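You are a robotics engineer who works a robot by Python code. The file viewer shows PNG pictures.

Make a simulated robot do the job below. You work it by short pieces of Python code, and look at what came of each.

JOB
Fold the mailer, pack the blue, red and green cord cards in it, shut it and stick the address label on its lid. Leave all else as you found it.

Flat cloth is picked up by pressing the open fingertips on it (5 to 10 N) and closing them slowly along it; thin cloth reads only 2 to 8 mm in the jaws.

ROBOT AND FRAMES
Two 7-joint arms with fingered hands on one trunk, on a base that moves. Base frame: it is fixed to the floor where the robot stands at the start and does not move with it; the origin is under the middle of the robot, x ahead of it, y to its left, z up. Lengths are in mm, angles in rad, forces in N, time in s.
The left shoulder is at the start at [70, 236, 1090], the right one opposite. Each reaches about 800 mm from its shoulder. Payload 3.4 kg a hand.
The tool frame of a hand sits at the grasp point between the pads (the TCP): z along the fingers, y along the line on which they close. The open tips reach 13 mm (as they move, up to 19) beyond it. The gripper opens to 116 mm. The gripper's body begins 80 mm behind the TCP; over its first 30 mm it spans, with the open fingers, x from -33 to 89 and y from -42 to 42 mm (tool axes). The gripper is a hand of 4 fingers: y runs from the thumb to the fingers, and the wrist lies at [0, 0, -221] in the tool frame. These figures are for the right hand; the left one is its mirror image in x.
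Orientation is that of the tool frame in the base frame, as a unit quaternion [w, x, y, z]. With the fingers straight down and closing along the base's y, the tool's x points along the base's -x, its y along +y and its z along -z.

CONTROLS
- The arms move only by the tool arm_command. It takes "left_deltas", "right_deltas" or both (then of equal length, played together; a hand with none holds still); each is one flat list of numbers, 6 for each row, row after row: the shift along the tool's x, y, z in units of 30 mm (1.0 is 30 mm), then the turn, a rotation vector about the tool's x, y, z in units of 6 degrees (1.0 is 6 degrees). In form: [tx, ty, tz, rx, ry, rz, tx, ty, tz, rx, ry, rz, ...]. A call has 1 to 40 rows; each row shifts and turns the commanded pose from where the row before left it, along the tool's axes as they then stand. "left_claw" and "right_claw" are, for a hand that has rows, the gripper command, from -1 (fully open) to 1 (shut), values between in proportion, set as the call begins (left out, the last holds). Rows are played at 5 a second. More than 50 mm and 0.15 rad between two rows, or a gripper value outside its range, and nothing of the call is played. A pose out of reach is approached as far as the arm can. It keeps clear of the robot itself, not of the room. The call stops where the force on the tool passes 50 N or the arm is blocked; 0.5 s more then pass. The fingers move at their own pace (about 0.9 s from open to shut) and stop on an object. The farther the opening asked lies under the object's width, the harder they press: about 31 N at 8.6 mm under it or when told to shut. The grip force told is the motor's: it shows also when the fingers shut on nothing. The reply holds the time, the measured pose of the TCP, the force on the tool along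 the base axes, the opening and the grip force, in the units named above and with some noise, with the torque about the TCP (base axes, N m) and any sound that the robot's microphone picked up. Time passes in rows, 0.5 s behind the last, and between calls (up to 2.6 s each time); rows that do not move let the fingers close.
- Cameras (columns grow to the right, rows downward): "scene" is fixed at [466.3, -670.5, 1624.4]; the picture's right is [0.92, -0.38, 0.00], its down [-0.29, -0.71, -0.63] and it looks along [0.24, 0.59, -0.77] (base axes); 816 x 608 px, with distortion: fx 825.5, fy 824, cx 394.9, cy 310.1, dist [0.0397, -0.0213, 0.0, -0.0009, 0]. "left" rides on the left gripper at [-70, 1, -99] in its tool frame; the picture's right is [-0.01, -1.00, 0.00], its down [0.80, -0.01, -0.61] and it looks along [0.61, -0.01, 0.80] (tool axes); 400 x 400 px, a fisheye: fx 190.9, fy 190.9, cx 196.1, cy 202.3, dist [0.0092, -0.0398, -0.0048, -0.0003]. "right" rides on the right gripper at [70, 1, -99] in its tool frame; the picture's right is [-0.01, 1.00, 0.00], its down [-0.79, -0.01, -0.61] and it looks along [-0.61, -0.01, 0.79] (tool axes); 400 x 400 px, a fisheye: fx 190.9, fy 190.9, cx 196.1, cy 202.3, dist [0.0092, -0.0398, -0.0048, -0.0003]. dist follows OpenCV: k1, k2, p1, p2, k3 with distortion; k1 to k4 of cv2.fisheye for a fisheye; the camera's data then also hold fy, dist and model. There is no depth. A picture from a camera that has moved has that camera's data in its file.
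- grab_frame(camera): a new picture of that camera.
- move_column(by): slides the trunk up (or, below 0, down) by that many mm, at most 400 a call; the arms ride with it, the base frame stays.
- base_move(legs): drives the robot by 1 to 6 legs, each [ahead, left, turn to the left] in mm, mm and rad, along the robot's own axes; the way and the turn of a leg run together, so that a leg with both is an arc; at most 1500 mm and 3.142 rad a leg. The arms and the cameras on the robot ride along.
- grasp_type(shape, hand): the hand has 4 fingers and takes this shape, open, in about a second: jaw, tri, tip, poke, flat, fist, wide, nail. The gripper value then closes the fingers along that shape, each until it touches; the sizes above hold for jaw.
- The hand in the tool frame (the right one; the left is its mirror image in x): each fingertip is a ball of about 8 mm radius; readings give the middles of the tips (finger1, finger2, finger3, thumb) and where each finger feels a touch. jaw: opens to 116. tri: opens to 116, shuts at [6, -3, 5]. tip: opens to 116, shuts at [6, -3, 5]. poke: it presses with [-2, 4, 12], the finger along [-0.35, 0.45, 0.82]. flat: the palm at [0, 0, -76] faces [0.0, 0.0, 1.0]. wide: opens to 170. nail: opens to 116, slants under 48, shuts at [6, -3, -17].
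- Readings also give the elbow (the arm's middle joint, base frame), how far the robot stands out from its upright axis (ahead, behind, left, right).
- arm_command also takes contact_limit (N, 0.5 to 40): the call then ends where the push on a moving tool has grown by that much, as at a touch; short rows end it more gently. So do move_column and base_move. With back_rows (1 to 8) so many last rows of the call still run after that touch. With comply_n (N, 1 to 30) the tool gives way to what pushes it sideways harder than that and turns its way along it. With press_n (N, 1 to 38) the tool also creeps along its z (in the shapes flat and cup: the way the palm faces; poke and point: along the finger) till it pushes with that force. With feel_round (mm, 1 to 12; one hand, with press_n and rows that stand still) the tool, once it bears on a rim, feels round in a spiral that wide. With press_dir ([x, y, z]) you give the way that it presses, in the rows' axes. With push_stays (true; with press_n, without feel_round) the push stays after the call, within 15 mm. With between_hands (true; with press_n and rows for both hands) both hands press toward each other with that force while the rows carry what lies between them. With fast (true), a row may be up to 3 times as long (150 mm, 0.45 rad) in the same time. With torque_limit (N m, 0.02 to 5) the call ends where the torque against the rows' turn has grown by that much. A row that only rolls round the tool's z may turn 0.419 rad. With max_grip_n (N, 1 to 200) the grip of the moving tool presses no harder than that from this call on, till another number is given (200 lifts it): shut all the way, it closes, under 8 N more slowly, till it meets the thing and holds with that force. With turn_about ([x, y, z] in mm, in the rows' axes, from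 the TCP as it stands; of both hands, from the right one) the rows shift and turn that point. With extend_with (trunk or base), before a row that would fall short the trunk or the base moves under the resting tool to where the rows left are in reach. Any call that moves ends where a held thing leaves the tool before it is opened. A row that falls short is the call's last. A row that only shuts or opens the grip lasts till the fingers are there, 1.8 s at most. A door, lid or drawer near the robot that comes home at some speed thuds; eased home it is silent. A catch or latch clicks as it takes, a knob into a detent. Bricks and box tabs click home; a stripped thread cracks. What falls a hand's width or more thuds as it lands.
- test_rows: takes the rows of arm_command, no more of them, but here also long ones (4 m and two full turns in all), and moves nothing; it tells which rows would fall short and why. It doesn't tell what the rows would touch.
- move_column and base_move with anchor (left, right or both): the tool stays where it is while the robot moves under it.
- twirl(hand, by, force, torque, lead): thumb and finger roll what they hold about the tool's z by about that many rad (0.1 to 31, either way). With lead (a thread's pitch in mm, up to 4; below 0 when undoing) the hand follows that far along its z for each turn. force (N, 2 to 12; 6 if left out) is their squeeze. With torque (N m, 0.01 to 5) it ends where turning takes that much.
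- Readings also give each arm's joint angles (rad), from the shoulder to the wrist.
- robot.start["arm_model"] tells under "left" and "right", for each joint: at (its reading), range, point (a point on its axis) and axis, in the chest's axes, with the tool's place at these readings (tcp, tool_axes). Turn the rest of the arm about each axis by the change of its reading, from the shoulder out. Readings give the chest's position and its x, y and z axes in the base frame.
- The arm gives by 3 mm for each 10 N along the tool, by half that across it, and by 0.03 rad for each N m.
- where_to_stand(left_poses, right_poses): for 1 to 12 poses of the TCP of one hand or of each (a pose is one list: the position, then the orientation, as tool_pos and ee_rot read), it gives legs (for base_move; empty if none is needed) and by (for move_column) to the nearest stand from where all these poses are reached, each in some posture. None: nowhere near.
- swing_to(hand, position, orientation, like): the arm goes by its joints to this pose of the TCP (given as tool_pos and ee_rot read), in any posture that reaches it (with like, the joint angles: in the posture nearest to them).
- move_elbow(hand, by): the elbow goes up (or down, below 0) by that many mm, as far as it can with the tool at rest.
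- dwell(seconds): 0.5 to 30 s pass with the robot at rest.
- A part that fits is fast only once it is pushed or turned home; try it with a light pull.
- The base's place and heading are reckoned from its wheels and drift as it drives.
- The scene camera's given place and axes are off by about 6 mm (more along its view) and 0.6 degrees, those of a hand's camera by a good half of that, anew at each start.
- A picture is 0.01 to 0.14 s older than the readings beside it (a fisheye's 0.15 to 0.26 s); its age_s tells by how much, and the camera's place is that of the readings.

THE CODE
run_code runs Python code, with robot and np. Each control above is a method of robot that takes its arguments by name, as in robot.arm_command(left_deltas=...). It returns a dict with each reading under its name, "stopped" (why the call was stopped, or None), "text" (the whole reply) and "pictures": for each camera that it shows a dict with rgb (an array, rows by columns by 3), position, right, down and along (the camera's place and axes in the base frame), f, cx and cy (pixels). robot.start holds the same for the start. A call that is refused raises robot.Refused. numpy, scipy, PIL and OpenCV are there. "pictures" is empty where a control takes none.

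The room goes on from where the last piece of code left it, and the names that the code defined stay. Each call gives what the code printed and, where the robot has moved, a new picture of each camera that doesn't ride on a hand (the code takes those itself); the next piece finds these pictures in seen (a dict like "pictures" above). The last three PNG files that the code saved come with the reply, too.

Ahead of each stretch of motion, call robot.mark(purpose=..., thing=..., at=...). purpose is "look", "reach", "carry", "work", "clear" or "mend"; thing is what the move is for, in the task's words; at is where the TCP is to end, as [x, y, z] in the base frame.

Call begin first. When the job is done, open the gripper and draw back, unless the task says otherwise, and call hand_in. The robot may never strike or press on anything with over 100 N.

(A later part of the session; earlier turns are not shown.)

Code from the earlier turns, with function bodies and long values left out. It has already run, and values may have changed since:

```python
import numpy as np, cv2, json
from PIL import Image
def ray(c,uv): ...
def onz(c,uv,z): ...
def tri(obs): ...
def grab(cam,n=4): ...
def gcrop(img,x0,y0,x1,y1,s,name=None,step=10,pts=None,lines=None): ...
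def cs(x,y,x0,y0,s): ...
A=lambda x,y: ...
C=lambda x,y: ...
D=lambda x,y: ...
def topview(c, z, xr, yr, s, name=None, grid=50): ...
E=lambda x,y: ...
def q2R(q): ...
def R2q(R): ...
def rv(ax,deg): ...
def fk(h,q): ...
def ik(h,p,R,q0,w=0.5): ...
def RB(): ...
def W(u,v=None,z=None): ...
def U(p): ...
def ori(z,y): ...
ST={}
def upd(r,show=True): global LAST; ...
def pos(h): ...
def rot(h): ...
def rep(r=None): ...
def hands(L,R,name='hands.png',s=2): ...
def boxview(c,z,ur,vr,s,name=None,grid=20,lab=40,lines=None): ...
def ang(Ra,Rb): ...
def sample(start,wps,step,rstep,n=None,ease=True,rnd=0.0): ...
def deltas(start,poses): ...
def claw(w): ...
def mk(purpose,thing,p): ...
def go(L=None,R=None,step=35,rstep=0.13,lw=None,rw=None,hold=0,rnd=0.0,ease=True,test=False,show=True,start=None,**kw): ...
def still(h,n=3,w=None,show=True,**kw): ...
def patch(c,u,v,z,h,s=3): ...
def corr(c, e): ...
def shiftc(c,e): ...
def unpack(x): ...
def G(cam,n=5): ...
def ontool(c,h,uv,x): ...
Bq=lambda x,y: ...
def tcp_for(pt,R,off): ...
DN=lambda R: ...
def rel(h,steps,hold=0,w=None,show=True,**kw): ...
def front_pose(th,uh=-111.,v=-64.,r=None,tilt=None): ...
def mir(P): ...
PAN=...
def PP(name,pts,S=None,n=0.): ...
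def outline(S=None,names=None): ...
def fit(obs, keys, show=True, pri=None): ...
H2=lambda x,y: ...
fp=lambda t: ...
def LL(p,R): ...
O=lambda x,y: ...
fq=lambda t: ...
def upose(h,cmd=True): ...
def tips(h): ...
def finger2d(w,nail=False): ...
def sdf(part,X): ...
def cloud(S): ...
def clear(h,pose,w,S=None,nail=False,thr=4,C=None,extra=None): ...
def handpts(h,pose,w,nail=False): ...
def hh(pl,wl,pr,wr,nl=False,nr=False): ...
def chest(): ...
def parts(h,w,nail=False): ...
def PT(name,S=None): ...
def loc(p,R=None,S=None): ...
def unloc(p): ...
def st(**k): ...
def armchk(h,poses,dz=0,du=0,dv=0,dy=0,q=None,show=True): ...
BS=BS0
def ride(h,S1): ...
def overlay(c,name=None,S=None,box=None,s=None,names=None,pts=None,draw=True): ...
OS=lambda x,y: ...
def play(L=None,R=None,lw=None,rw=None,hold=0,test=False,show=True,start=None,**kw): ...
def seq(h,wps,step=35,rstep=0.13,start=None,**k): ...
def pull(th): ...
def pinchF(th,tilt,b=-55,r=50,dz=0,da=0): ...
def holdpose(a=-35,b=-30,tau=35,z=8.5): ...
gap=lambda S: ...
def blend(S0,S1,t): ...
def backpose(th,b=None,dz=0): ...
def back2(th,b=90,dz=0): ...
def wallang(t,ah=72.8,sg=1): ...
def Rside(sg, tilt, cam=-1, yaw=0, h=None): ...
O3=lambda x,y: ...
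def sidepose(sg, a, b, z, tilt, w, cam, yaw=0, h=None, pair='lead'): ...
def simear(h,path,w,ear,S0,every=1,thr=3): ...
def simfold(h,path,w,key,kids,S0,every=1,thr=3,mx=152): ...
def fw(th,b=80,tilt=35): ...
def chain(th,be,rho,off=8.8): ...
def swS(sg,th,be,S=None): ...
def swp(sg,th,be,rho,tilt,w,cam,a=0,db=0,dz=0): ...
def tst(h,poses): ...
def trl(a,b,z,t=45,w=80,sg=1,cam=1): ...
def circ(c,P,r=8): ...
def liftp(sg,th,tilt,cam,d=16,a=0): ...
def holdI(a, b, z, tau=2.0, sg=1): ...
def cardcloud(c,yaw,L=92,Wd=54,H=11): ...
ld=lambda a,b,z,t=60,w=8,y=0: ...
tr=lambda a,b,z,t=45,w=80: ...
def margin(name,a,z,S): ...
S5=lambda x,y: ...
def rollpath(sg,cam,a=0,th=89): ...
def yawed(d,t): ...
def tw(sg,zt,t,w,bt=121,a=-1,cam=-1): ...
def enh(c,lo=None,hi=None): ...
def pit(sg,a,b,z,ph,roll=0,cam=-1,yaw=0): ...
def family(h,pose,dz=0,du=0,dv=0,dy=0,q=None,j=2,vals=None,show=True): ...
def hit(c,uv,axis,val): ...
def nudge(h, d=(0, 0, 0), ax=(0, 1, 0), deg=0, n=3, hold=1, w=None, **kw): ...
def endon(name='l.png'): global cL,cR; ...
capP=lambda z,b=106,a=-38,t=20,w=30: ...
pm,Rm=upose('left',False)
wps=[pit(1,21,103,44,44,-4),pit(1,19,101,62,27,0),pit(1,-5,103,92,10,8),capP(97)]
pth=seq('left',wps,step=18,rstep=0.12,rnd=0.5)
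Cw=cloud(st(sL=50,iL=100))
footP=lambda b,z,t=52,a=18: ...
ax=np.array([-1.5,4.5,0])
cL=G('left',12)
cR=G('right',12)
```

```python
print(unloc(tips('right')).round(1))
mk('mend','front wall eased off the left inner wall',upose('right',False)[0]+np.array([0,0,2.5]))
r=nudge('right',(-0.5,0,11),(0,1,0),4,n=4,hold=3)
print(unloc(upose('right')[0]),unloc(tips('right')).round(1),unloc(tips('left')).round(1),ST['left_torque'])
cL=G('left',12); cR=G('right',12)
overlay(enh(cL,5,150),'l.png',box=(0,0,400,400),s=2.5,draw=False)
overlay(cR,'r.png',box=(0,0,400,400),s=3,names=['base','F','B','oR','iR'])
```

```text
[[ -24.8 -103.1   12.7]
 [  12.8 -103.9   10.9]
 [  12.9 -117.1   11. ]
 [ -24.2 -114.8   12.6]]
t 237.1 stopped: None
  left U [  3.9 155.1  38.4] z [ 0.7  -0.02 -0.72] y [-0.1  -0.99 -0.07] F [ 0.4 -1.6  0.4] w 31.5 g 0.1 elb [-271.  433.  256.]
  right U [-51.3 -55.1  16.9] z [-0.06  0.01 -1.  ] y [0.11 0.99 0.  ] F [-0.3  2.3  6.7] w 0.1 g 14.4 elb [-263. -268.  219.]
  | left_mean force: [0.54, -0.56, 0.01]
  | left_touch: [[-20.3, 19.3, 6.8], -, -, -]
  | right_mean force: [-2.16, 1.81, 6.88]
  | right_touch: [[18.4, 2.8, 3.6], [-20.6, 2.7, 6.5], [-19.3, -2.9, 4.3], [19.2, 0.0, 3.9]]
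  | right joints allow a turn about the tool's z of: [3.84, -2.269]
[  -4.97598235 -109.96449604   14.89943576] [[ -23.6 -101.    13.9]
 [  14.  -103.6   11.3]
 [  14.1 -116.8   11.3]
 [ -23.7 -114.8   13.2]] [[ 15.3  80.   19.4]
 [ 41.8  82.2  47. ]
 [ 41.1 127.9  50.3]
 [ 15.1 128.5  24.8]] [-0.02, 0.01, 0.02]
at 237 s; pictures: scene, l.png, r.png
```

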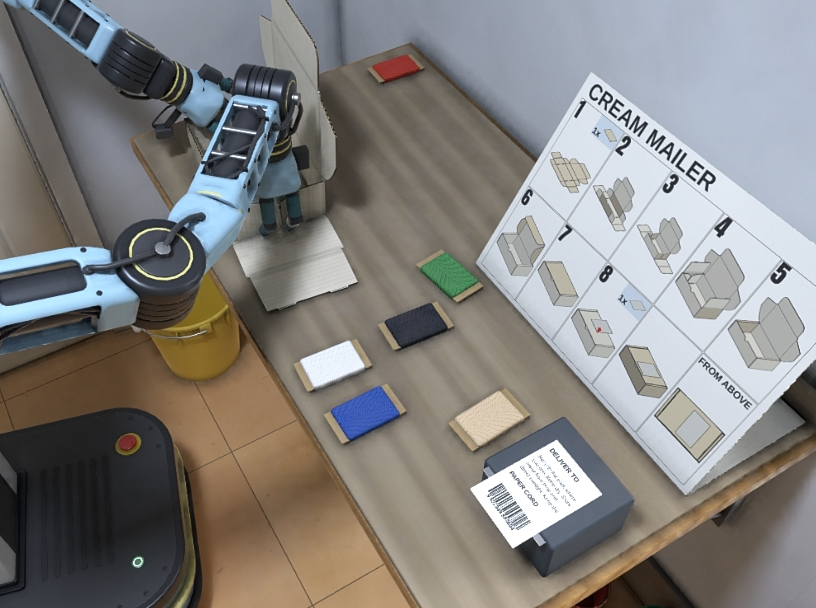

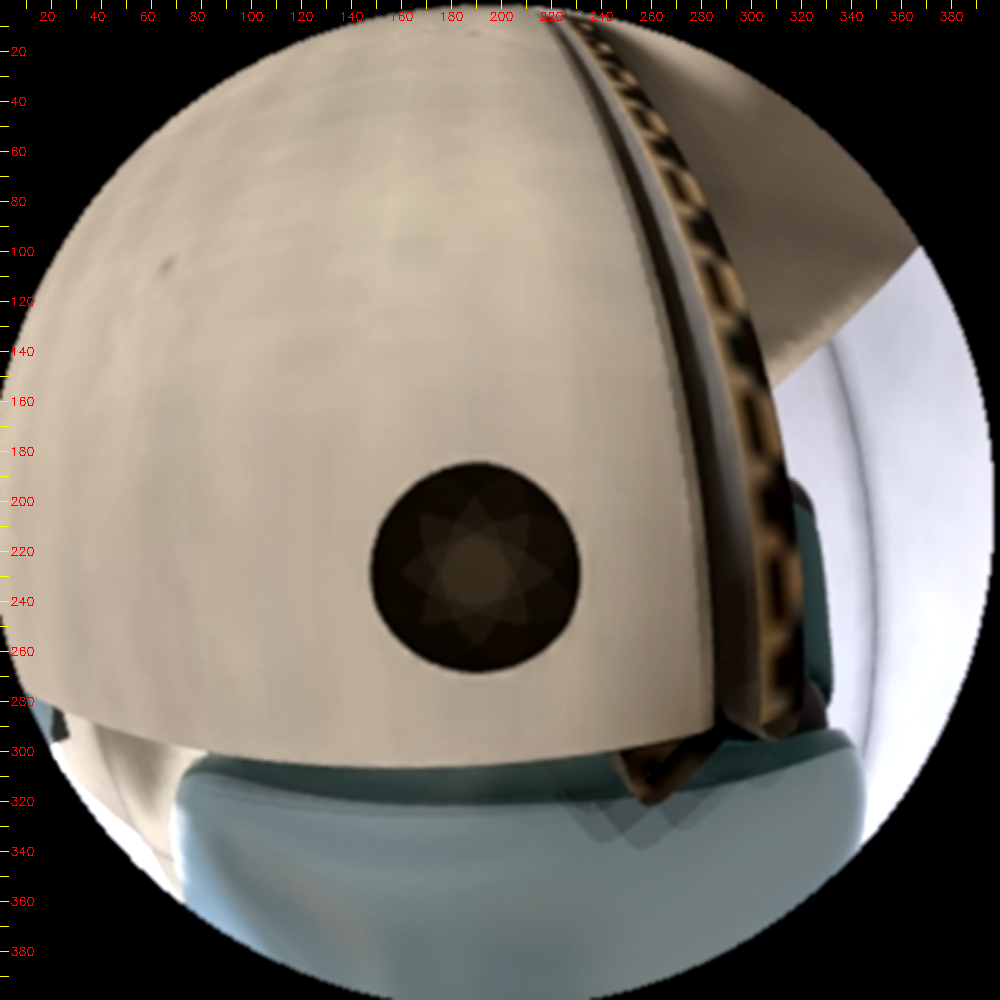

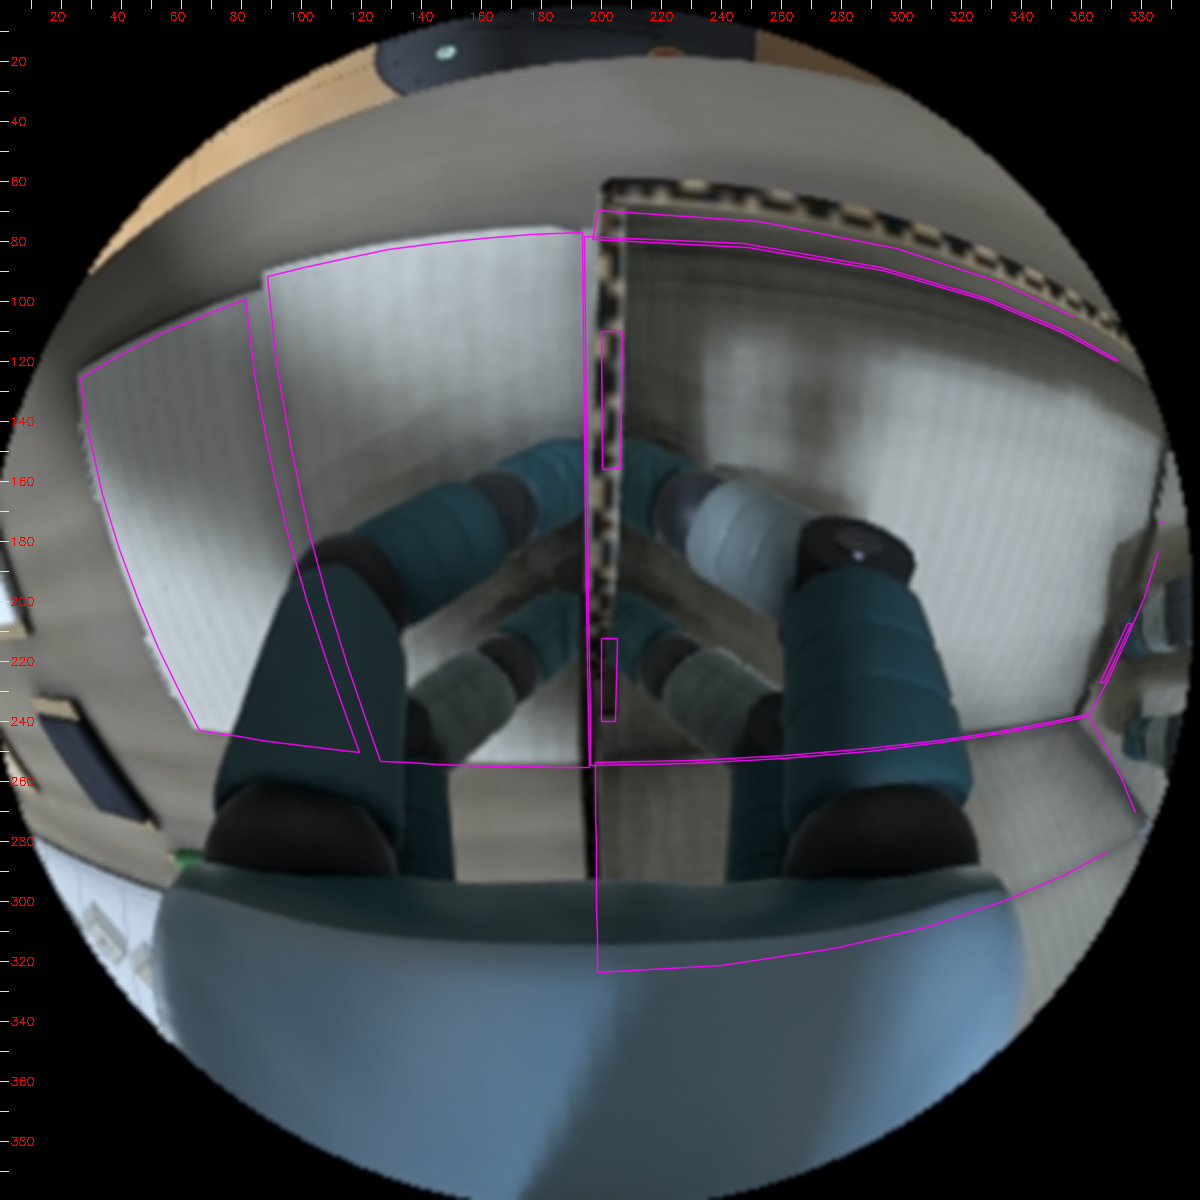

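```python
def rowtips(P,w,h='left',tz=3):
    return unloc(P[0]+np.array([[-19,w/2+8,tz],[19,w/2+8,tz],[19,-w/2-8,tz],[-19,-w/2-8,tz]])@P[1].T).round(1)
def pit2(sg,a,b,z,ph,roll=0,cam=-1): return loc((a,sg*b,z),rv((1,0,0),-sg*roll)@rv((0,1,0),-ph)@Rside(sg,0,cam))
Cw=cloud(st(sL=50,iL=105,F=90))
for ph in (50,56,62):
  for roll in (6,10):
    P=pit2(1,23,109,72,ph,roll); 
    o=family('left',P,vals=np.arange(-1.6,-0.5,0.25),show=False)
    print(ph,roll,[round(float(m),2) for m,x in o],max(o,key=lambda t:t[0])[1].round(2),clear('left',P,0,C=Cw,thr=8)[:6])
    print(rowtips(P,0).tolist(), tst('left',seq('left',[P],step=15,rstep=0.1))[:150])
```

```text
50 6 [-0.02, -0.02, -0.0, 0.01, 0.03] [ 0.3   1.5  -0.6   2.43 -2.68  1.01  2.97] [(-6.8, 'iL', 'f1d'), (-4.1, 'oL', 'thd'), (-3.3, 'eBL', 'thd'), (1.5, 'eBL', 'f1d'), (1.8, 'iL', 'f1m'), (2.4, 'oL', 'f1d')]
[[13.1, 99.3, 56.4], [37.5, 102.4, 85.4], [37.5, 118.3, 83.7], [13.1, 115.2, 54.8]] every row is in reach
50 10 [-0.06, -0.06, -0.05, -0.05, -0.05] [ 0.28  1.56 -0.6   2.42 -2.67  0.91  3.05] [(-7.2, 'iL', 'f1d'), (-5.4, 'oL', 'thd'), (-4.6, 'eBL', 'thd'), (2.6, 'eBL', 'f1d'), (2.7, 'iL', 'f1m'), (3.3, 'iL', 'f2d')]
[[13.1, 98.3, 57.2], [37.5, 103.3, 85.8], [37.5, 119.1, 83.0], [13.1, 114.0, 54.4]] every row is in reach
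56 6 [-0.16, -0.16, -0.15, -0.13, -0.12] [ 0.21  1.52 -0.6   2.45 -2.91  0.99  3.12] [(-7.5, 'iL', 'f1d'), (-3.9, 'oL', 'thd'), (-3.3, 'eBL', 'thd'), (1.2, 'iL', 'f1m'), (1.7, 'eBL', 'f1d'), (2.8, 'oL', 'f1d')]
[[14.9, 99.2, 55.5], [36.1, 102.5, 86.8], [36.1, 118.4, 85.2], [14.9, 115.1, 53.8]] every row is in reach
56 10 [-0.22, -0.22, -0.22, -0.22, -0.22] [ 1.19  1.57 -1.6   2.45 -2.92  0.91  3.22] [(-7.2, 'iL', 'f1d'), (-5.2, 'oL', 'thd'), (-4.6, 'eBL', 'thd'), (2.2, 'iL', 'f1m'), (2.8, 'eBL', 'f1d'), (3.9, 'oL', 'f1d')]
[[14.9, 98.1, 56.2], [36.1, 103.6, 87.2], [36.1, 119.3, 84.5], [14.9, 113.9, 53.4]] every row is in reach
62 6 [-0.3, -0.29, -0.29, -0.29, -0.28] [ 0.11  1.51 -0.6   2.46 -3.15  1.    3.24] [(-7.4, 'iL', 'f1d'), (-4.4, 'oL', 'thd'), (-3.3, 'eBL', 'thd'), (0.6, 'iL', 'f1m'), (1.6, 'eBL', 'f1d'), (2.7, 'oL', 'f1d')]
[[16.7, 99.1, 54.8], [34.6, 102.7, 88.1], [34.6, 118.6, 86.4], [16.7, 115.1, 53.1]] left hand would fall short: row 4 (row 4: joint 5, 7 at its end (1 is at the shoulder); short by 7.0 mm and 0.087 rad; another posture of the arm reac
62 10 [-0.37, -0.37, -0.36, -0.36, -0.35] [ 0.1   1.55 -0.6   2.46 -3.16  0.94  3.35] [(-8.3, 'iL', 'f1d'), (-5.8, 'oL', 'thd'), (-4.5, 'eBL', 'thd'), (1.8, 'iL', 'f1m'), (2.9, 'eBL', 'f1d'), (3.9, 'oL', 'f1d')]
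[[16.7, 98.0, 55.5], [34.6, 103.8, 88.5], [34.6, 119.5, 85.7], [16.7, 113.7, 52.7]] left hand would fall short: row 4, 5 (row 4: joint 5, 7 at its end (1 is at the shoulder); short by 4.0 mm and 0.07 rad; another posture of the arm re
at 237 s; pictures: scene
```

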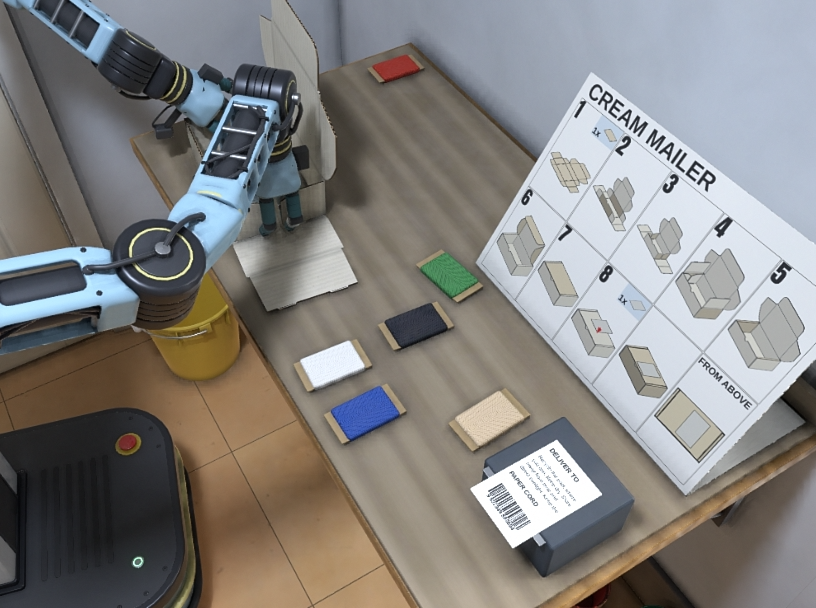

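```python
P=pit2(1,21,108.5,71.5,49,5)
pth=seq('left',[P],step=12,rstep=0.06); print(len(pth),tst('left',pth))
mk('reach','left inner wall: lower fingers on its sides, upper on its top',P[0])
r=play(L=pth)
print(unloc(upose('left')[0]),unloc(tips('left')).round(1),ST['left_joint angles'])
cL=G('left',12)
overlay(enh(cL,5,170),'l0.png',box=(80,60,340,320),s=4,draw=False)
mk('work','left inner wall pressed out against the ears',P[0])
r=still('left',7,w=0,max_grip_n=200)
print(unloc(upose('left')[0]),unloc(tips('left')).round(1),ST['left_fingertips'],ST['left_torque'])
cL=G('left',12); cR=G('right',12)
overlay(enh(cL,5,170),'l.png',box=(80,60,340,320),s=4,draw=False)
overlay(enh(cR,10,170),'r.png',box=(320,120,400,290),s=7,draw=False)
```

```text
5 every row is in reach
t 239.4 stopped: None
  left U [ -2.1 159.5  71.4] z [ 0.74 -0.14 -0.66] y [-0.11 -0.99  0.09] F [ 0.  -1.2  1.4] w 32.0 g 0.0 elb [-306.  452.  277.]
  right U [-51.3 -55.3  17. ] z [-0.06  0.02 -1.  ] y [0.11 0.99 0.01] F [-0.7  2.4  7.5] w 0.1 g 14.1 elb [-263. -268.  219.]
  | left_touch: [[-22.5, 22.0, 7.3], -, -, -]
  | right_touch: [[18.8, 3.9, 3.3], [-20.0, 3.0, 5.6], [-19.3, -2.7, 5.5], [18.9, 0.0, 4.5]]
  | left joints allow a turn about the tool's z of: [5.934, 0.0]
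[ 18.88257095 109.15756503  71.4       ] [[ 10.6  80.1  56.1]
 [ 34.3  87.4  84.9]
 [ 34.  133.1  80.9]
 [ 10.1 129.7  53.6]] [1.056, 1.541, -1.354, 2.445, -2.642, 1.021, 2.991]
t 242.1 stopped: None
  left U [ -2.3 159.2  71.5] z [ 0.74 -0.15 -0.65] y [-0.12 -0.99  0.09] F [-0.6 -0.   0.9] w 9.3 g 31.2 elb [-308.  454.  280.]
  right U [-50.7 -55.5  17.2] z [-0.07  0.01 -1.  ] y [0.11 0.99 0.  ] F [-0.2  0.5  8.5] w 0.1 g 13.7 elb [-263. -268.  219.]
  | left_mean force: [0.04, -0.31, 0.49]
  | left_touch: [[-19.3, 7.2, 2.1], -, -, [-19.2, -2.5, 2.3]]
  | right_mean force: [-0.44, 1.54, 8.16]
  | right_touch: [[19.6, 3.3, 4.0], [-19.9, 3.6, 6.1], [-19.0, -3.1, 6.1], [18.9, 0.5, 3.3]]
  | left joints allow a turn about the tool's z of: [5.934, 0.0]
[ 18.67701355 108.86134525  71.5       ] [[  7.1  95.6  57.3]
 [ 33.2 103.9  84. ]
 [ 33.1 113.   82.9]
 [  7.5 114.1  55.4]] [[-19.1, 12.0, 1.3], [18.6, 6.0, 3.1], [18.3, -3.2, 3.2], [-19.1, -6.6, 1.7]] [0.2, -0.12, -0.22]
at 242 s; pictures: scene, l0.png, l.png, r.png
```

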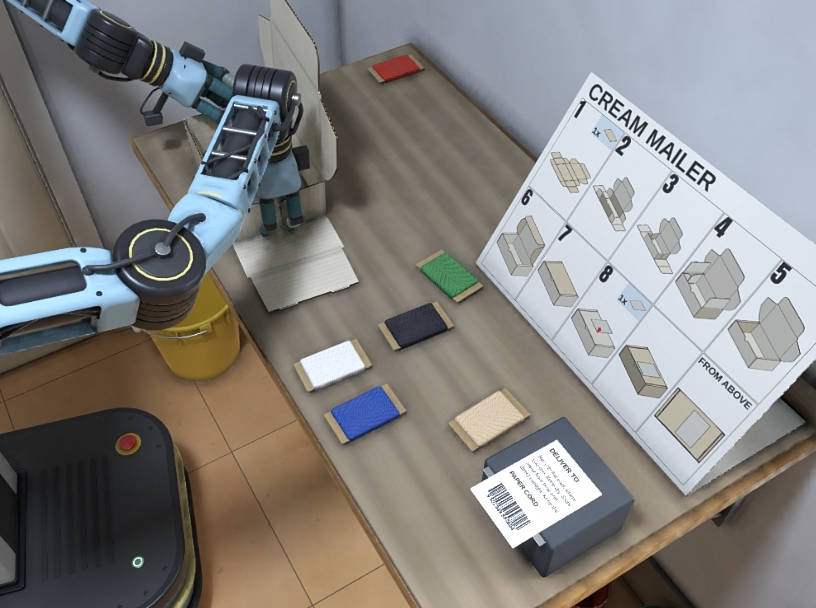

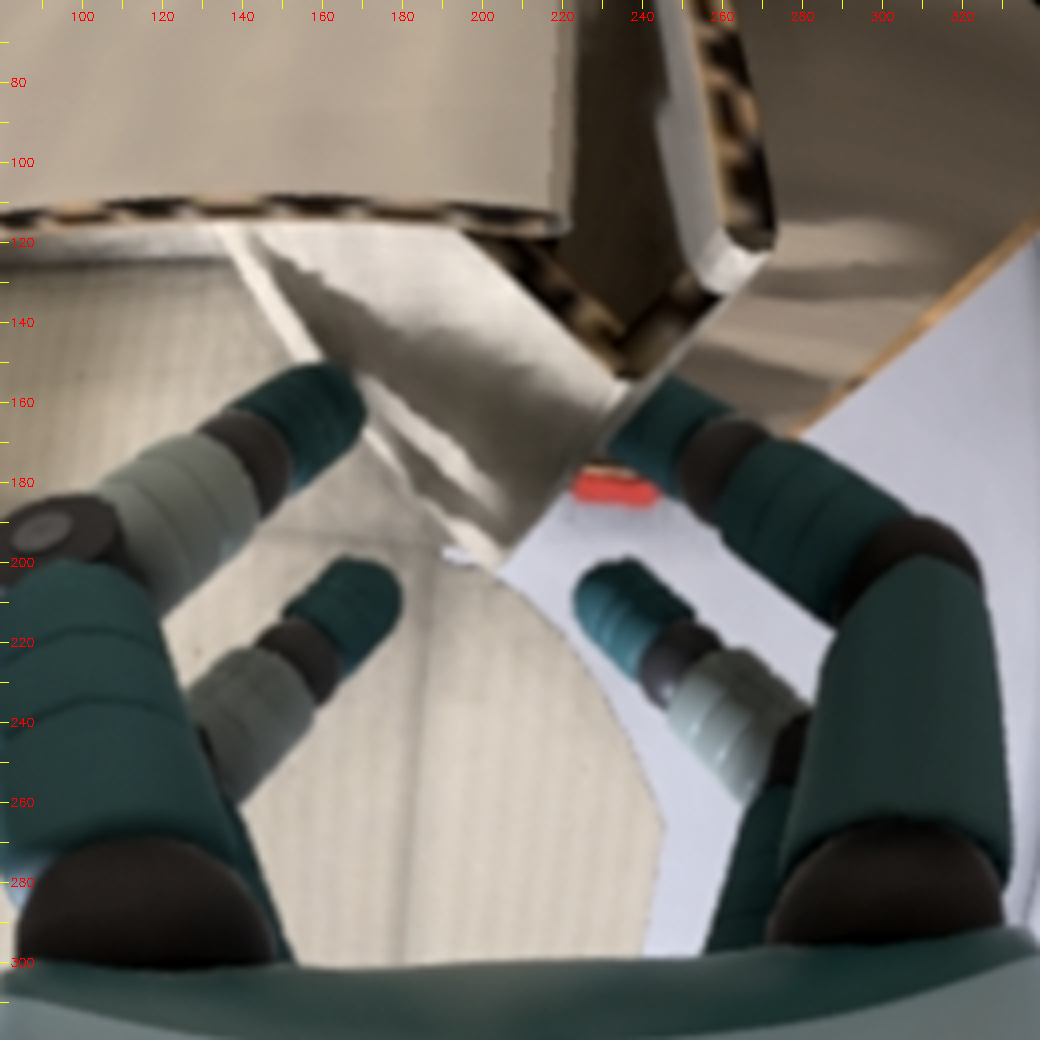

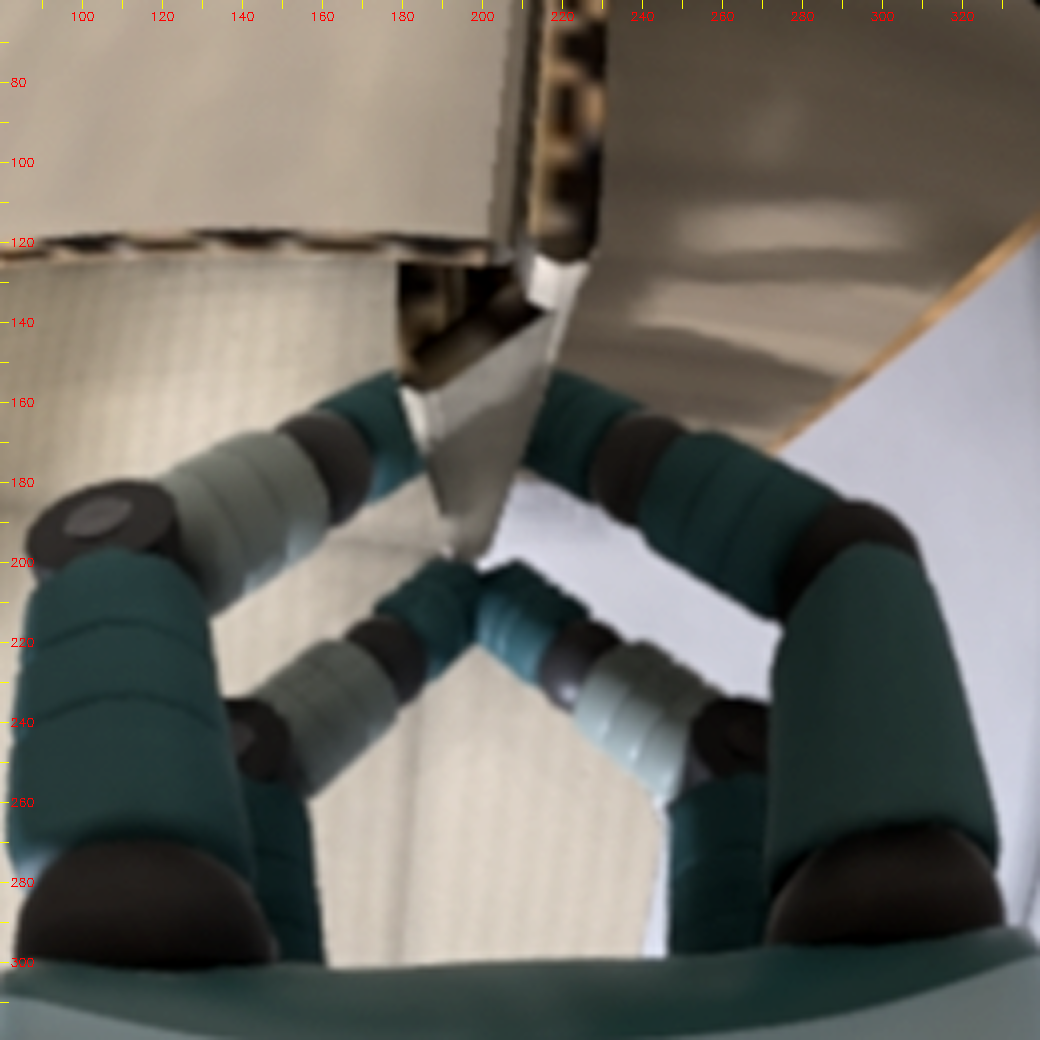

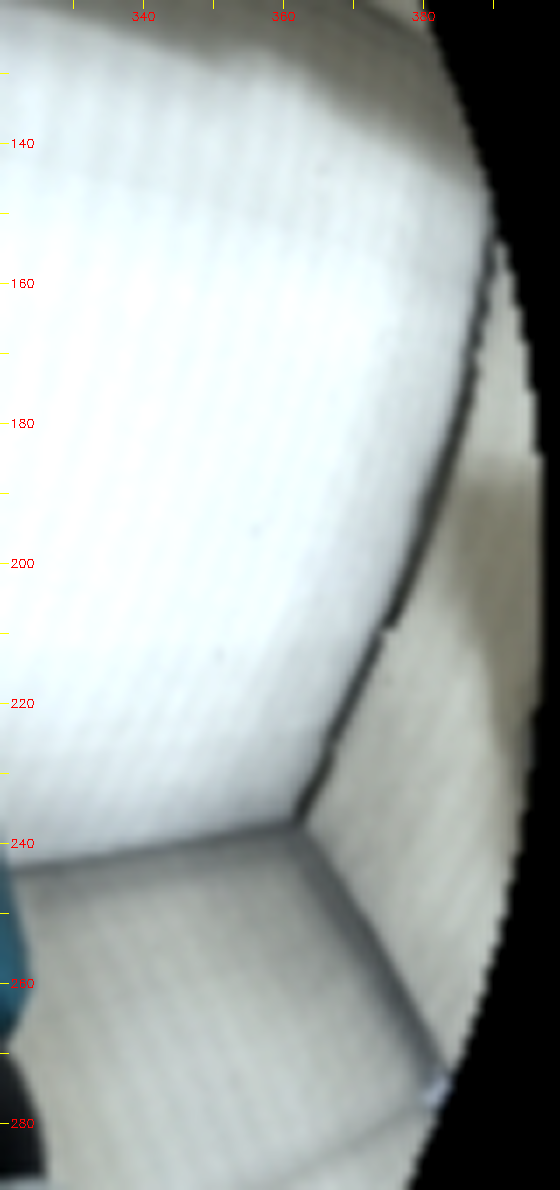

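```python
def endon2(tag=''):
    global cL,cR
    cL=G('left',10); cR=G('right',10)
    a=overlay(enh(cL,5,170),None,box=(140,100,270,240),s=6,draw=False); b=overlay(enh(cR,10,170),None,box=(340,145,400,285),s=6,draw=False)
    Image.fromarray(np.hstack([a,b])).save('l%s.png'%tag)
    print(unloc(upose('left',False)[0]).round(1),unloc(tips('left')).round(1).tolist(),ST['left_torque'])
mk('work','left inner wall pressed down into its slots',loc((19,109,63))[0])
r=nudge('left',(0,0,-16),n=7,hold=1,contact_limit=38)
endon2()
```

```text
t 244.2 stopped: None
  left U [ -1.1 158.9  68.5] z [ 0.75 -0.15 -0.64] y [-0.12 -0.99  0.08] F [ 2.9  1.6 31.9] w 10.5 g 30.4 elb [-309.  453.  273.]
  right U [-51.3 -55.9  17.2] z [-0.06  0.02 -1.  ] y [0.11 0.99 0.01] F [4.6 0.8 5.7] w 0.1 g 13.9 elb [-261. -267.  225.]
  | left_touch: [[-17.5, 7.5, 0.6], -, -, [-18.5, -2.8, 0.5]]
  | right_touch: [[19.5, 2.5, 4.5], [-20.9, 1.4, 5.4], [-19.7, -3.9, 5.6], [18.7, -0.3, 4.5]]
  | left joints allow a turn about the tool's z of: [5.934, 0.0]
[ 20.  108.7  68.5] [[9.0, 96.4, 54.1], [34.6, 103.2, 81.1], [34.2, 112.8, 80.1], [9.1, 114.8, 53.4]] [0.12, 0.09, -0.21]
at 244 s; pictures: scene, l.png
```

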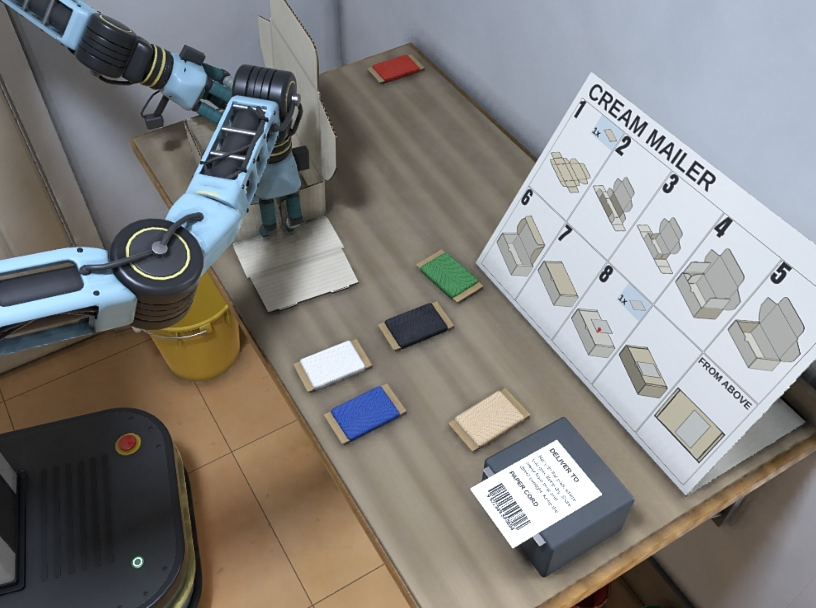

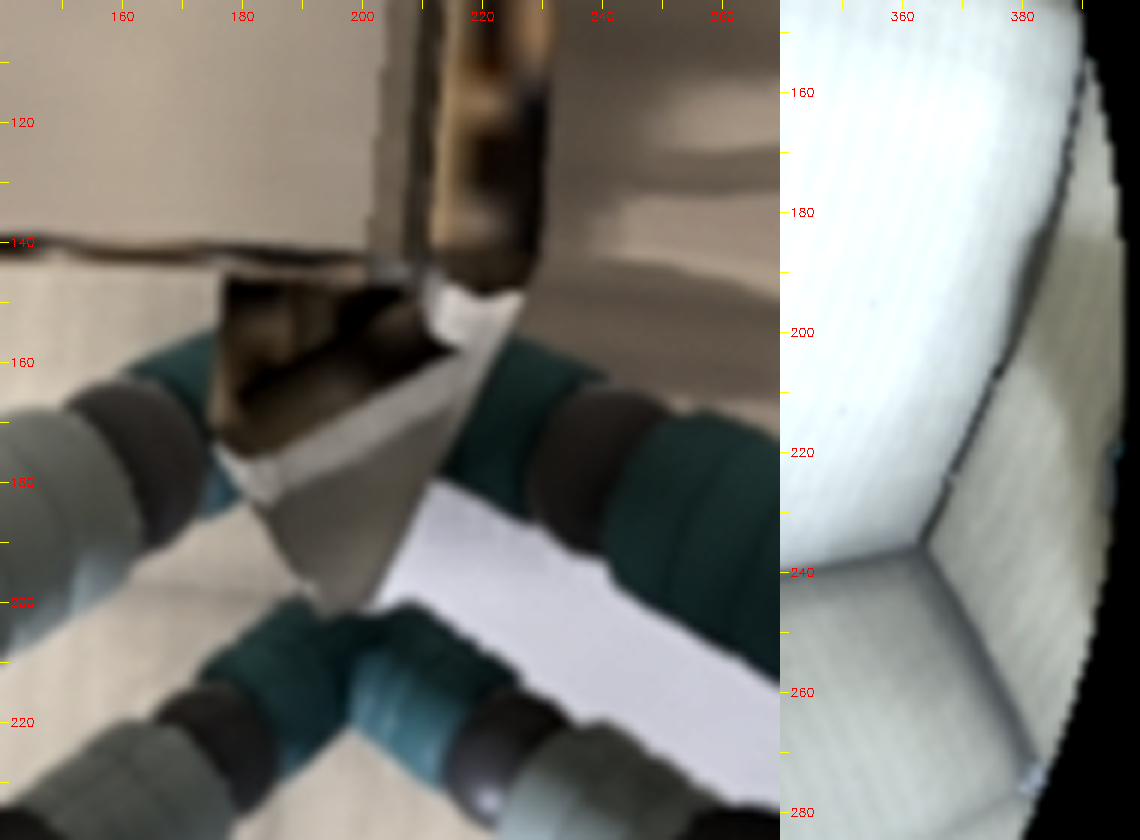

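```python
r=nudge('left',(0,0,-6),n=4,hold=2,max_grip_n=18,contact_limit=14)
endon2()
```

```text
t 245.5 stopped: None
  left U [ -1.8 159.7  64.5] z [ 0.76 -0.15 -0.64] y [-0.12 -0.99  0.09] F [ 1.5  2.4 36.8] w 10.5 g 18.0 elb [-309.  455.  274.]
  right U [-52.7 -56.7  15.9] z [-0.06  0.02 -1.  ] y [0.11 0.99 0.01] F [4.  1.4 5.3] w 0.1 g 13.7 elb [-259. -268.  223.]
  | left_mean force: [1.87, 2.51, 36.57]
  | left_touch: [[-18.4, 6.3, 0.4], [15.8, 5.4, 5.9], -, [-18.1, -2.9, 2.6]]
  | right_mean force: [3.37, 1.01, 5.09]
  | right_touch: [[18.9, 2.9, 4.9], [-19.2, 1.7, 4.9], [-19.2, -2.1, 5.2], [19.5, 0.5, 3.8]]
  | left joints allow a turn about the tool's z of: [5.934, 0.0]
  | heard: click, click
[ 19.1 109.5  64.5] [[7.2, 96.4, 51.2], [33.7, 104.0, 77.1], [33.3, 113.6, 76.2], [9.5, 116.9, 50.4]] [0.08, -0.06, -0.14]
at 246 s; pictures: scene, l.png
```

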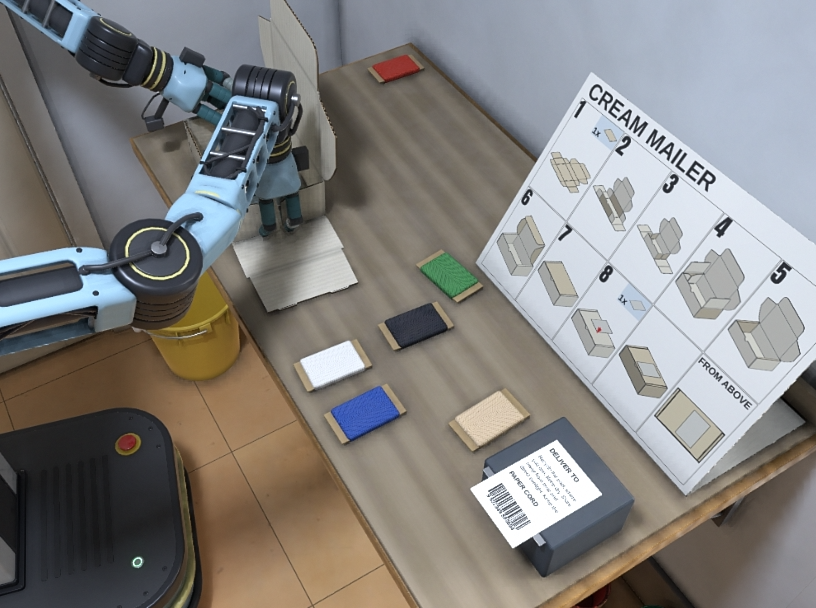

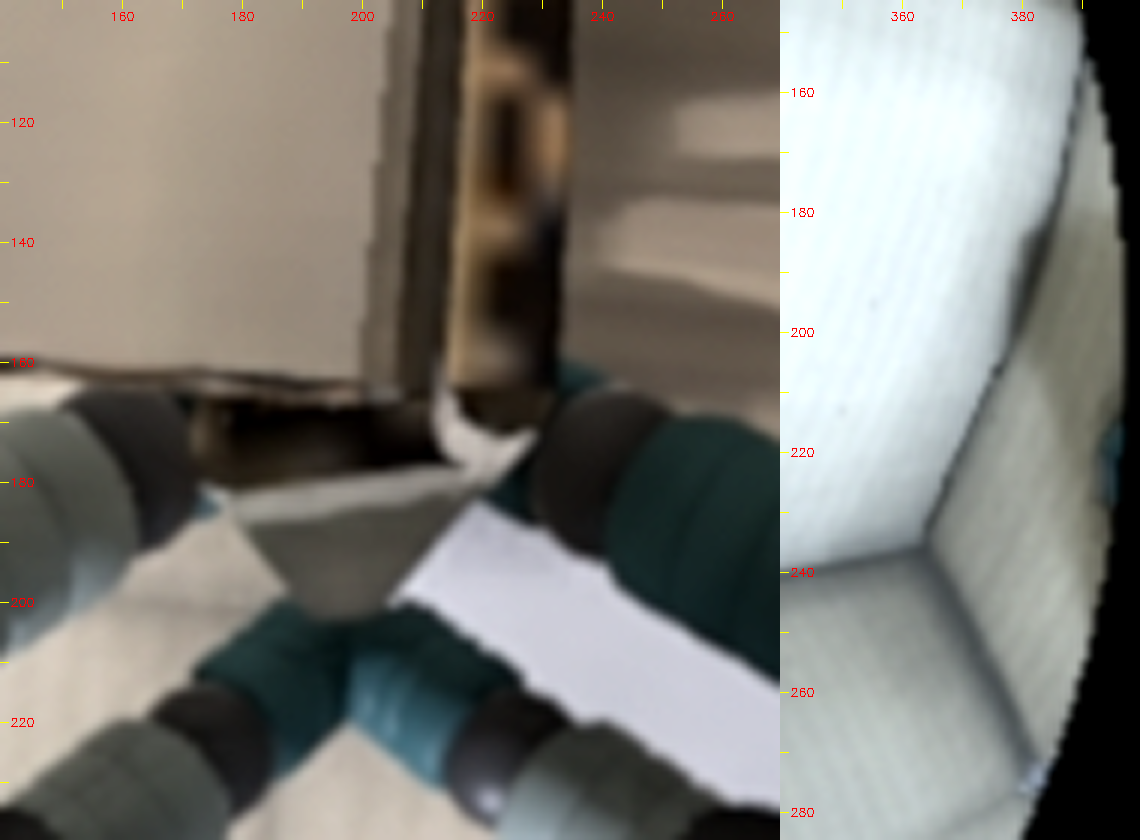

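```python
BS.update(oL=90,sL=90,iL=90,F=90,B=86.5)
cS=G('scene',10); cR=G('right',8)
edge=np.array([(-162,v,-1) for v in range(-440,261,50)],float)
overlay(cS,'s.png',box=(190,150,400,400),s=5,pts=edge)
overlay(cR,'r.png',box=(0,0,400,400),s=3,pts=edge[3:-2],names=['base','F','B','oR','sR','iR'])
print(unloc(tips('right')).round(1))
```

```text
[[ -24.8 -102.7   13. ]
 [  12.7 -105.4   10.3]
 [  12.9 -118.6   10.2]
 [ -25.  -116.5   12.2]]
at 246 s; pictures: s.png, r.png
```

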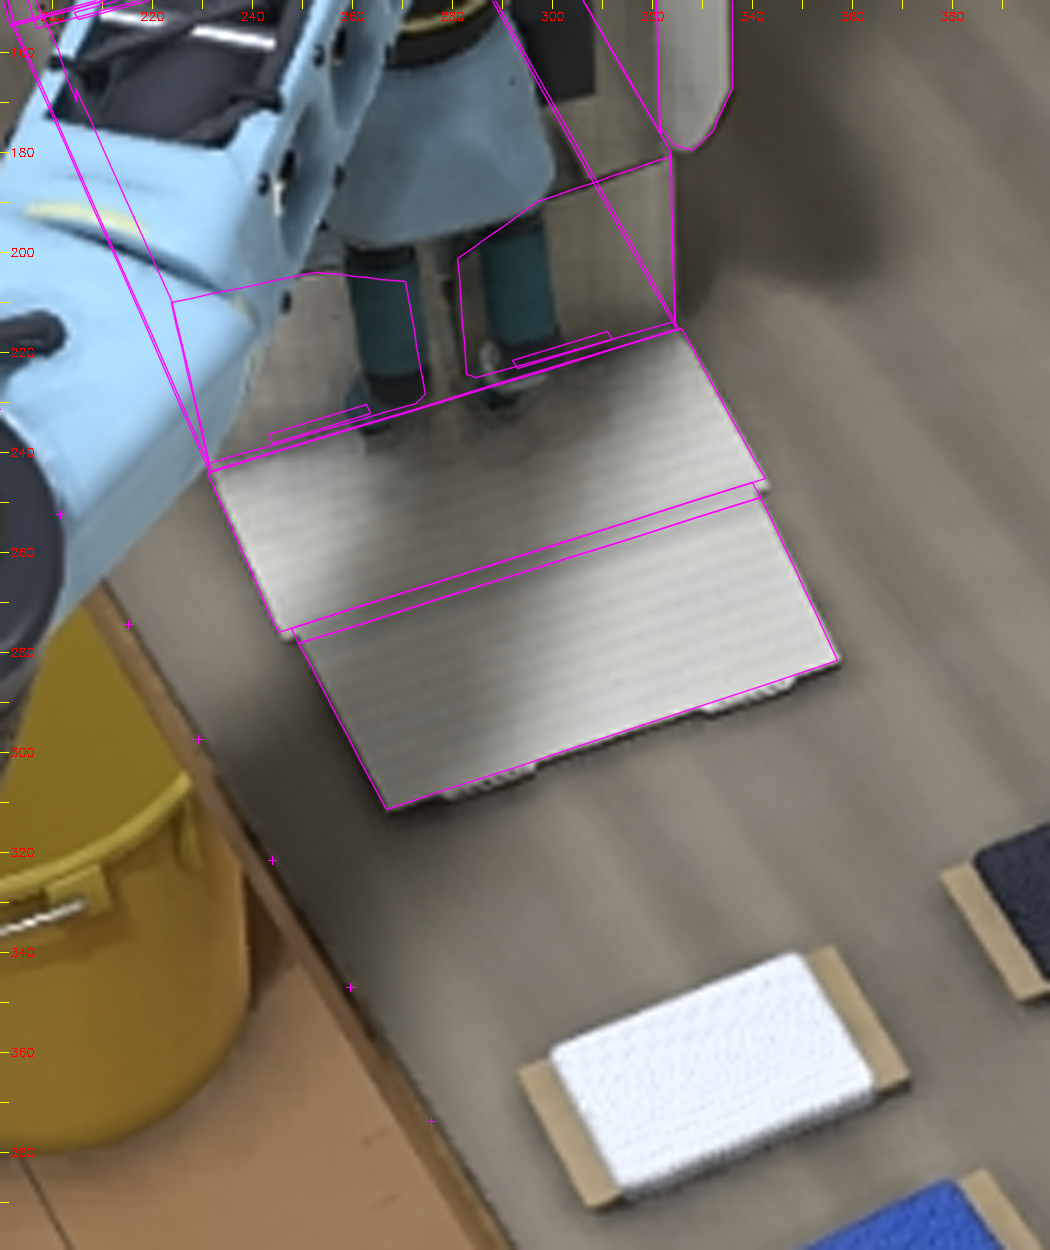

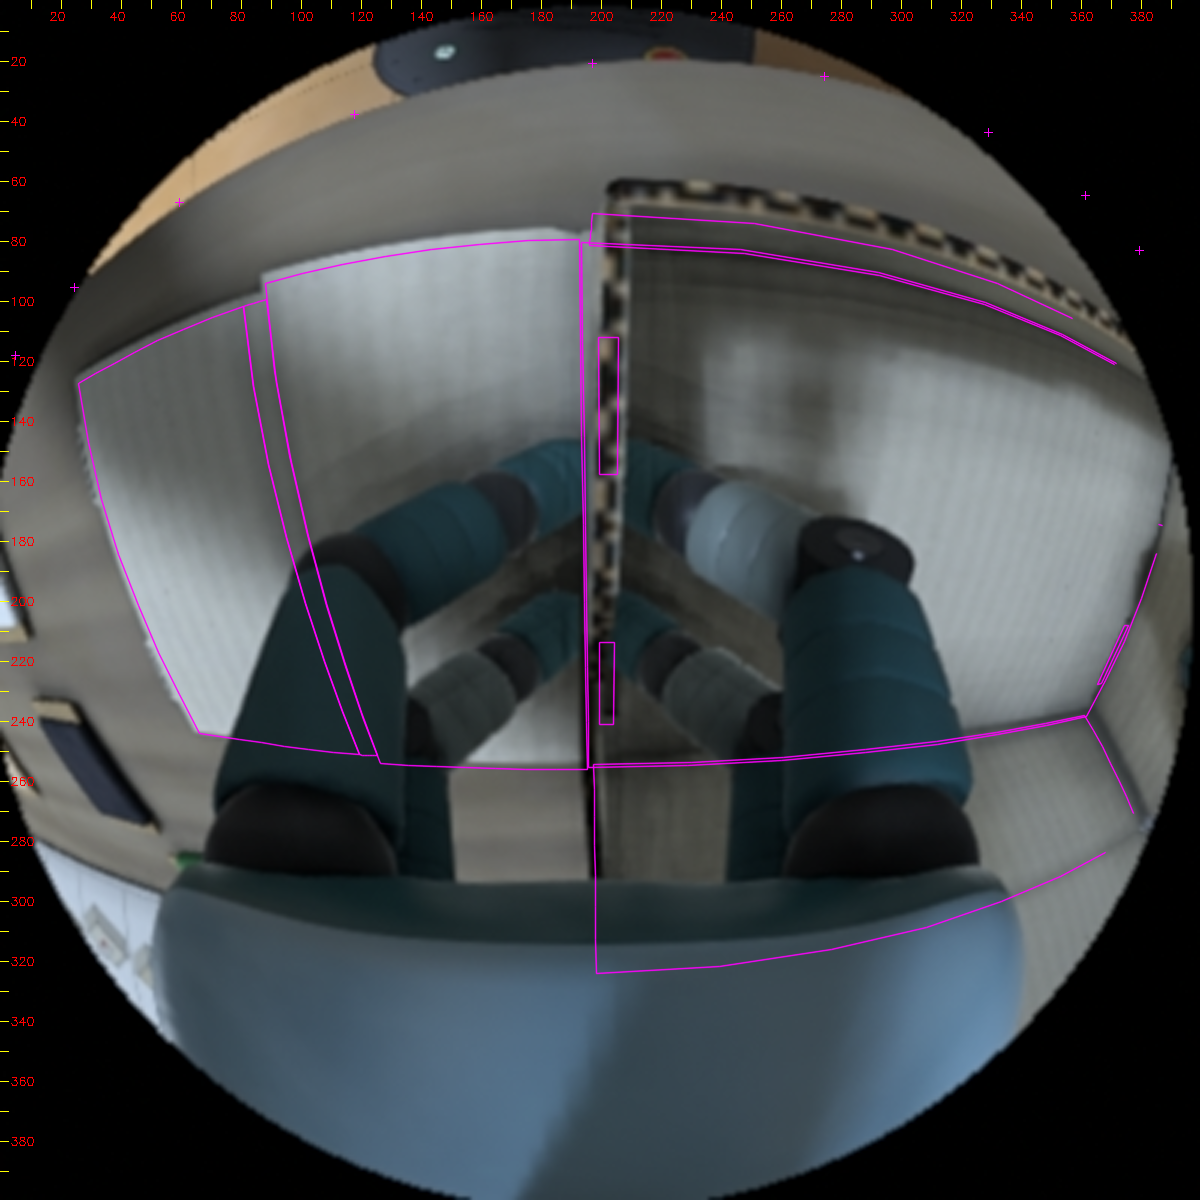

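```python
cs=G('scene',6); cl=G('left',5); cr=G('right',5)
overlay(cs,'s.png',draw=False)
Image.fromarray(np.hstack([cv2.resize(cl['rgb'],None,fx=2,fy=2,interpolation=cv2.INTER_CUBIC),cv2.resize(cr['rgb'],None,fx=2,fy=2,interpolation=cv2.INTER_CUBIC)])).save('h.png')
Image.fromarray(cv2.resize(cs['rgb'],None,fx=1.6,fy=1.6,interpolation=cv2.INTER_CUBIC)).save('f.png')
rep()
print(ST['left_joint angles'],ST['right_joint angles'])
print(unloc(tips('left')).round(1),unloc(tips('right')).round(1))
print(PAN)
```

```text
t 245.5 stopped: None
  left U [ -1.8 159.7  64.5] z [ 0.76 -0.15 -0.64] y [-0.12 -0.99  0.09] F [ 1.5  2.4 36.8] w 10.5 g 18.0 elb [-309.  455.  274.]
  right U [-52.7 -56.7  15.9] z [-0.06  0.02 -1.  ] y [0.11 0.99 0.01] F [4.  1.4 5.3] w 0.1 g 13.7 elb [-259. -268.  223.]
  | left_mean force: [1.87, 2.51, 36.57]
  | left_touch: [[-18.4, 6.3, 0.4], [15.8, 5.4, 5.9], -, [-18.1, -2.9, 2.6]]
  | right_mean force: [3.37, 1.01, 5.09]
  | right_touch: [[18.9, 2.9, 4.9], [-19.2, 1.7, 4.9], [-19.2, -2.1, 5.2], [19.5, 0.5, 3.8]]
  | left joints allow a turn about the tool's z of: [5.934, 0.0]
  | heard: click, click
[0.723, 1.536, -1.07, 2.433, -2.726, 0.99, 3.019] [1.286, -0.117, -1.321, 1.023, 1.237, -1.686, -0.62]
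[[  7.2  96.4  51.2]
 [ 33.7 104.   77.1]
 [ 33.3 113.6  76.2]
 [  9.5 116.9  50.4]] [[ -24.8 -102.7   13. ]
 [  12.7 -105.4   10.3]
 [  12.9 -118.6   10.2]
 [ -25.  -116.5   12.2]]
{'base': (None, None, None, [(-72.8, -110), (-72.8, 110), (72.8, 110), (72.8, -110)]), 'F': ('base', (-72.8, 0), (0, 1), [(-72.8, -108.5), (-139.7, -108.5), (-139.7, -10), (-131, -5), (-131, 5), (-139.7, 10), (-139.7, 108.5), (-72.8, 108.5)]), 'B': ('base', (72.8, 0), (0, -1), [(72.8, -108.5), (141, -108.5), (141, 108.5), (72.8, 108.5)]), 'eFL': ('F', (0, 108.5), (1, 0), [(-74.5, 109), (-74.5, 172), (-77, 175), (-122, 175), (-135, 150), (-138.5, 109)]), 'eFR': ('F', (0, -108.5), (-1, 0), [(-74.5, -109), (-74.5, -172), (-77, -175), (-122, -175), (-135, -150), (-138.5, -109)]), 'eBL': ('B', (0, 108.5), (1, 0), [(74.5, 109), (74.5, 172), (77, 175), (122, 175), (135, 150), (138.5, 109)]), 'eBR': ('B', (0, -108.5), (-1, 0), [(74.5, -109), (74.5, -172), (77, -175), (122, -175), (135, -150), (138.5, -109)]), 'lid': ('B', (141, 0), (0, -1), [(141, -100), (279, -100), (279, 100), (141, 100)]), 'wL': ('lid', (0, 99.5), (1, 0), [(143, 100), (146, 112), (156, 127), (175, 143), (203, 159.5), (253, 159.5), (274, 100)]), 'wR': ('lid', (0, -99.5), (-1, 0), [(143, -100), (146, -112), (156, -127), (175, -143), (203, -159.5), (253, -159.5), (274, -100)]), 'T': ('lid', (279, 0), (0, -1), [(279, -95.5), (324, -95.5), (337, -89), (343.5, -75), (343.5, 75), (337, 89), (324, 95.5), (279, 95.5)]), 'oL': ('base', (0, 110.5), (1, 0), [(-73.5, 110.5), (-73.5, 179), (73.5, 179), (73.5, 110.5)]), 'sL': ('oL', (0, 179), (1, 0), [(-69.5, 179), (-69.5, 185.5), (69.5, 185.5), (69.5, 179)]), 'iL': ('sL', (0, 185.5), (1, 0), [(-69.5, 185.5), (-66, 253.5), (66, 253.5), (69.5, 185.5)]), 'oR': ('base', (0, -110.5), (-1, 0), [(-73.5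, -110.5), (-73.5, -179), (73.5, -179), (73.5, -110.5)]), 'sR': ('oR', (0, -179), (-1, 0), [(-69.5, -179), (-69.5, -185.5), (69.5, -185.5), (69.5, -179)]), 'iR': ('sR', (0, -185.5), (-1, 0), [(-69.5, -185.5), (-66, -253.5), (66, -253.5), (69.5, -185.5)])}
at 246 s; pictures: s.png, h.png, f.png
```

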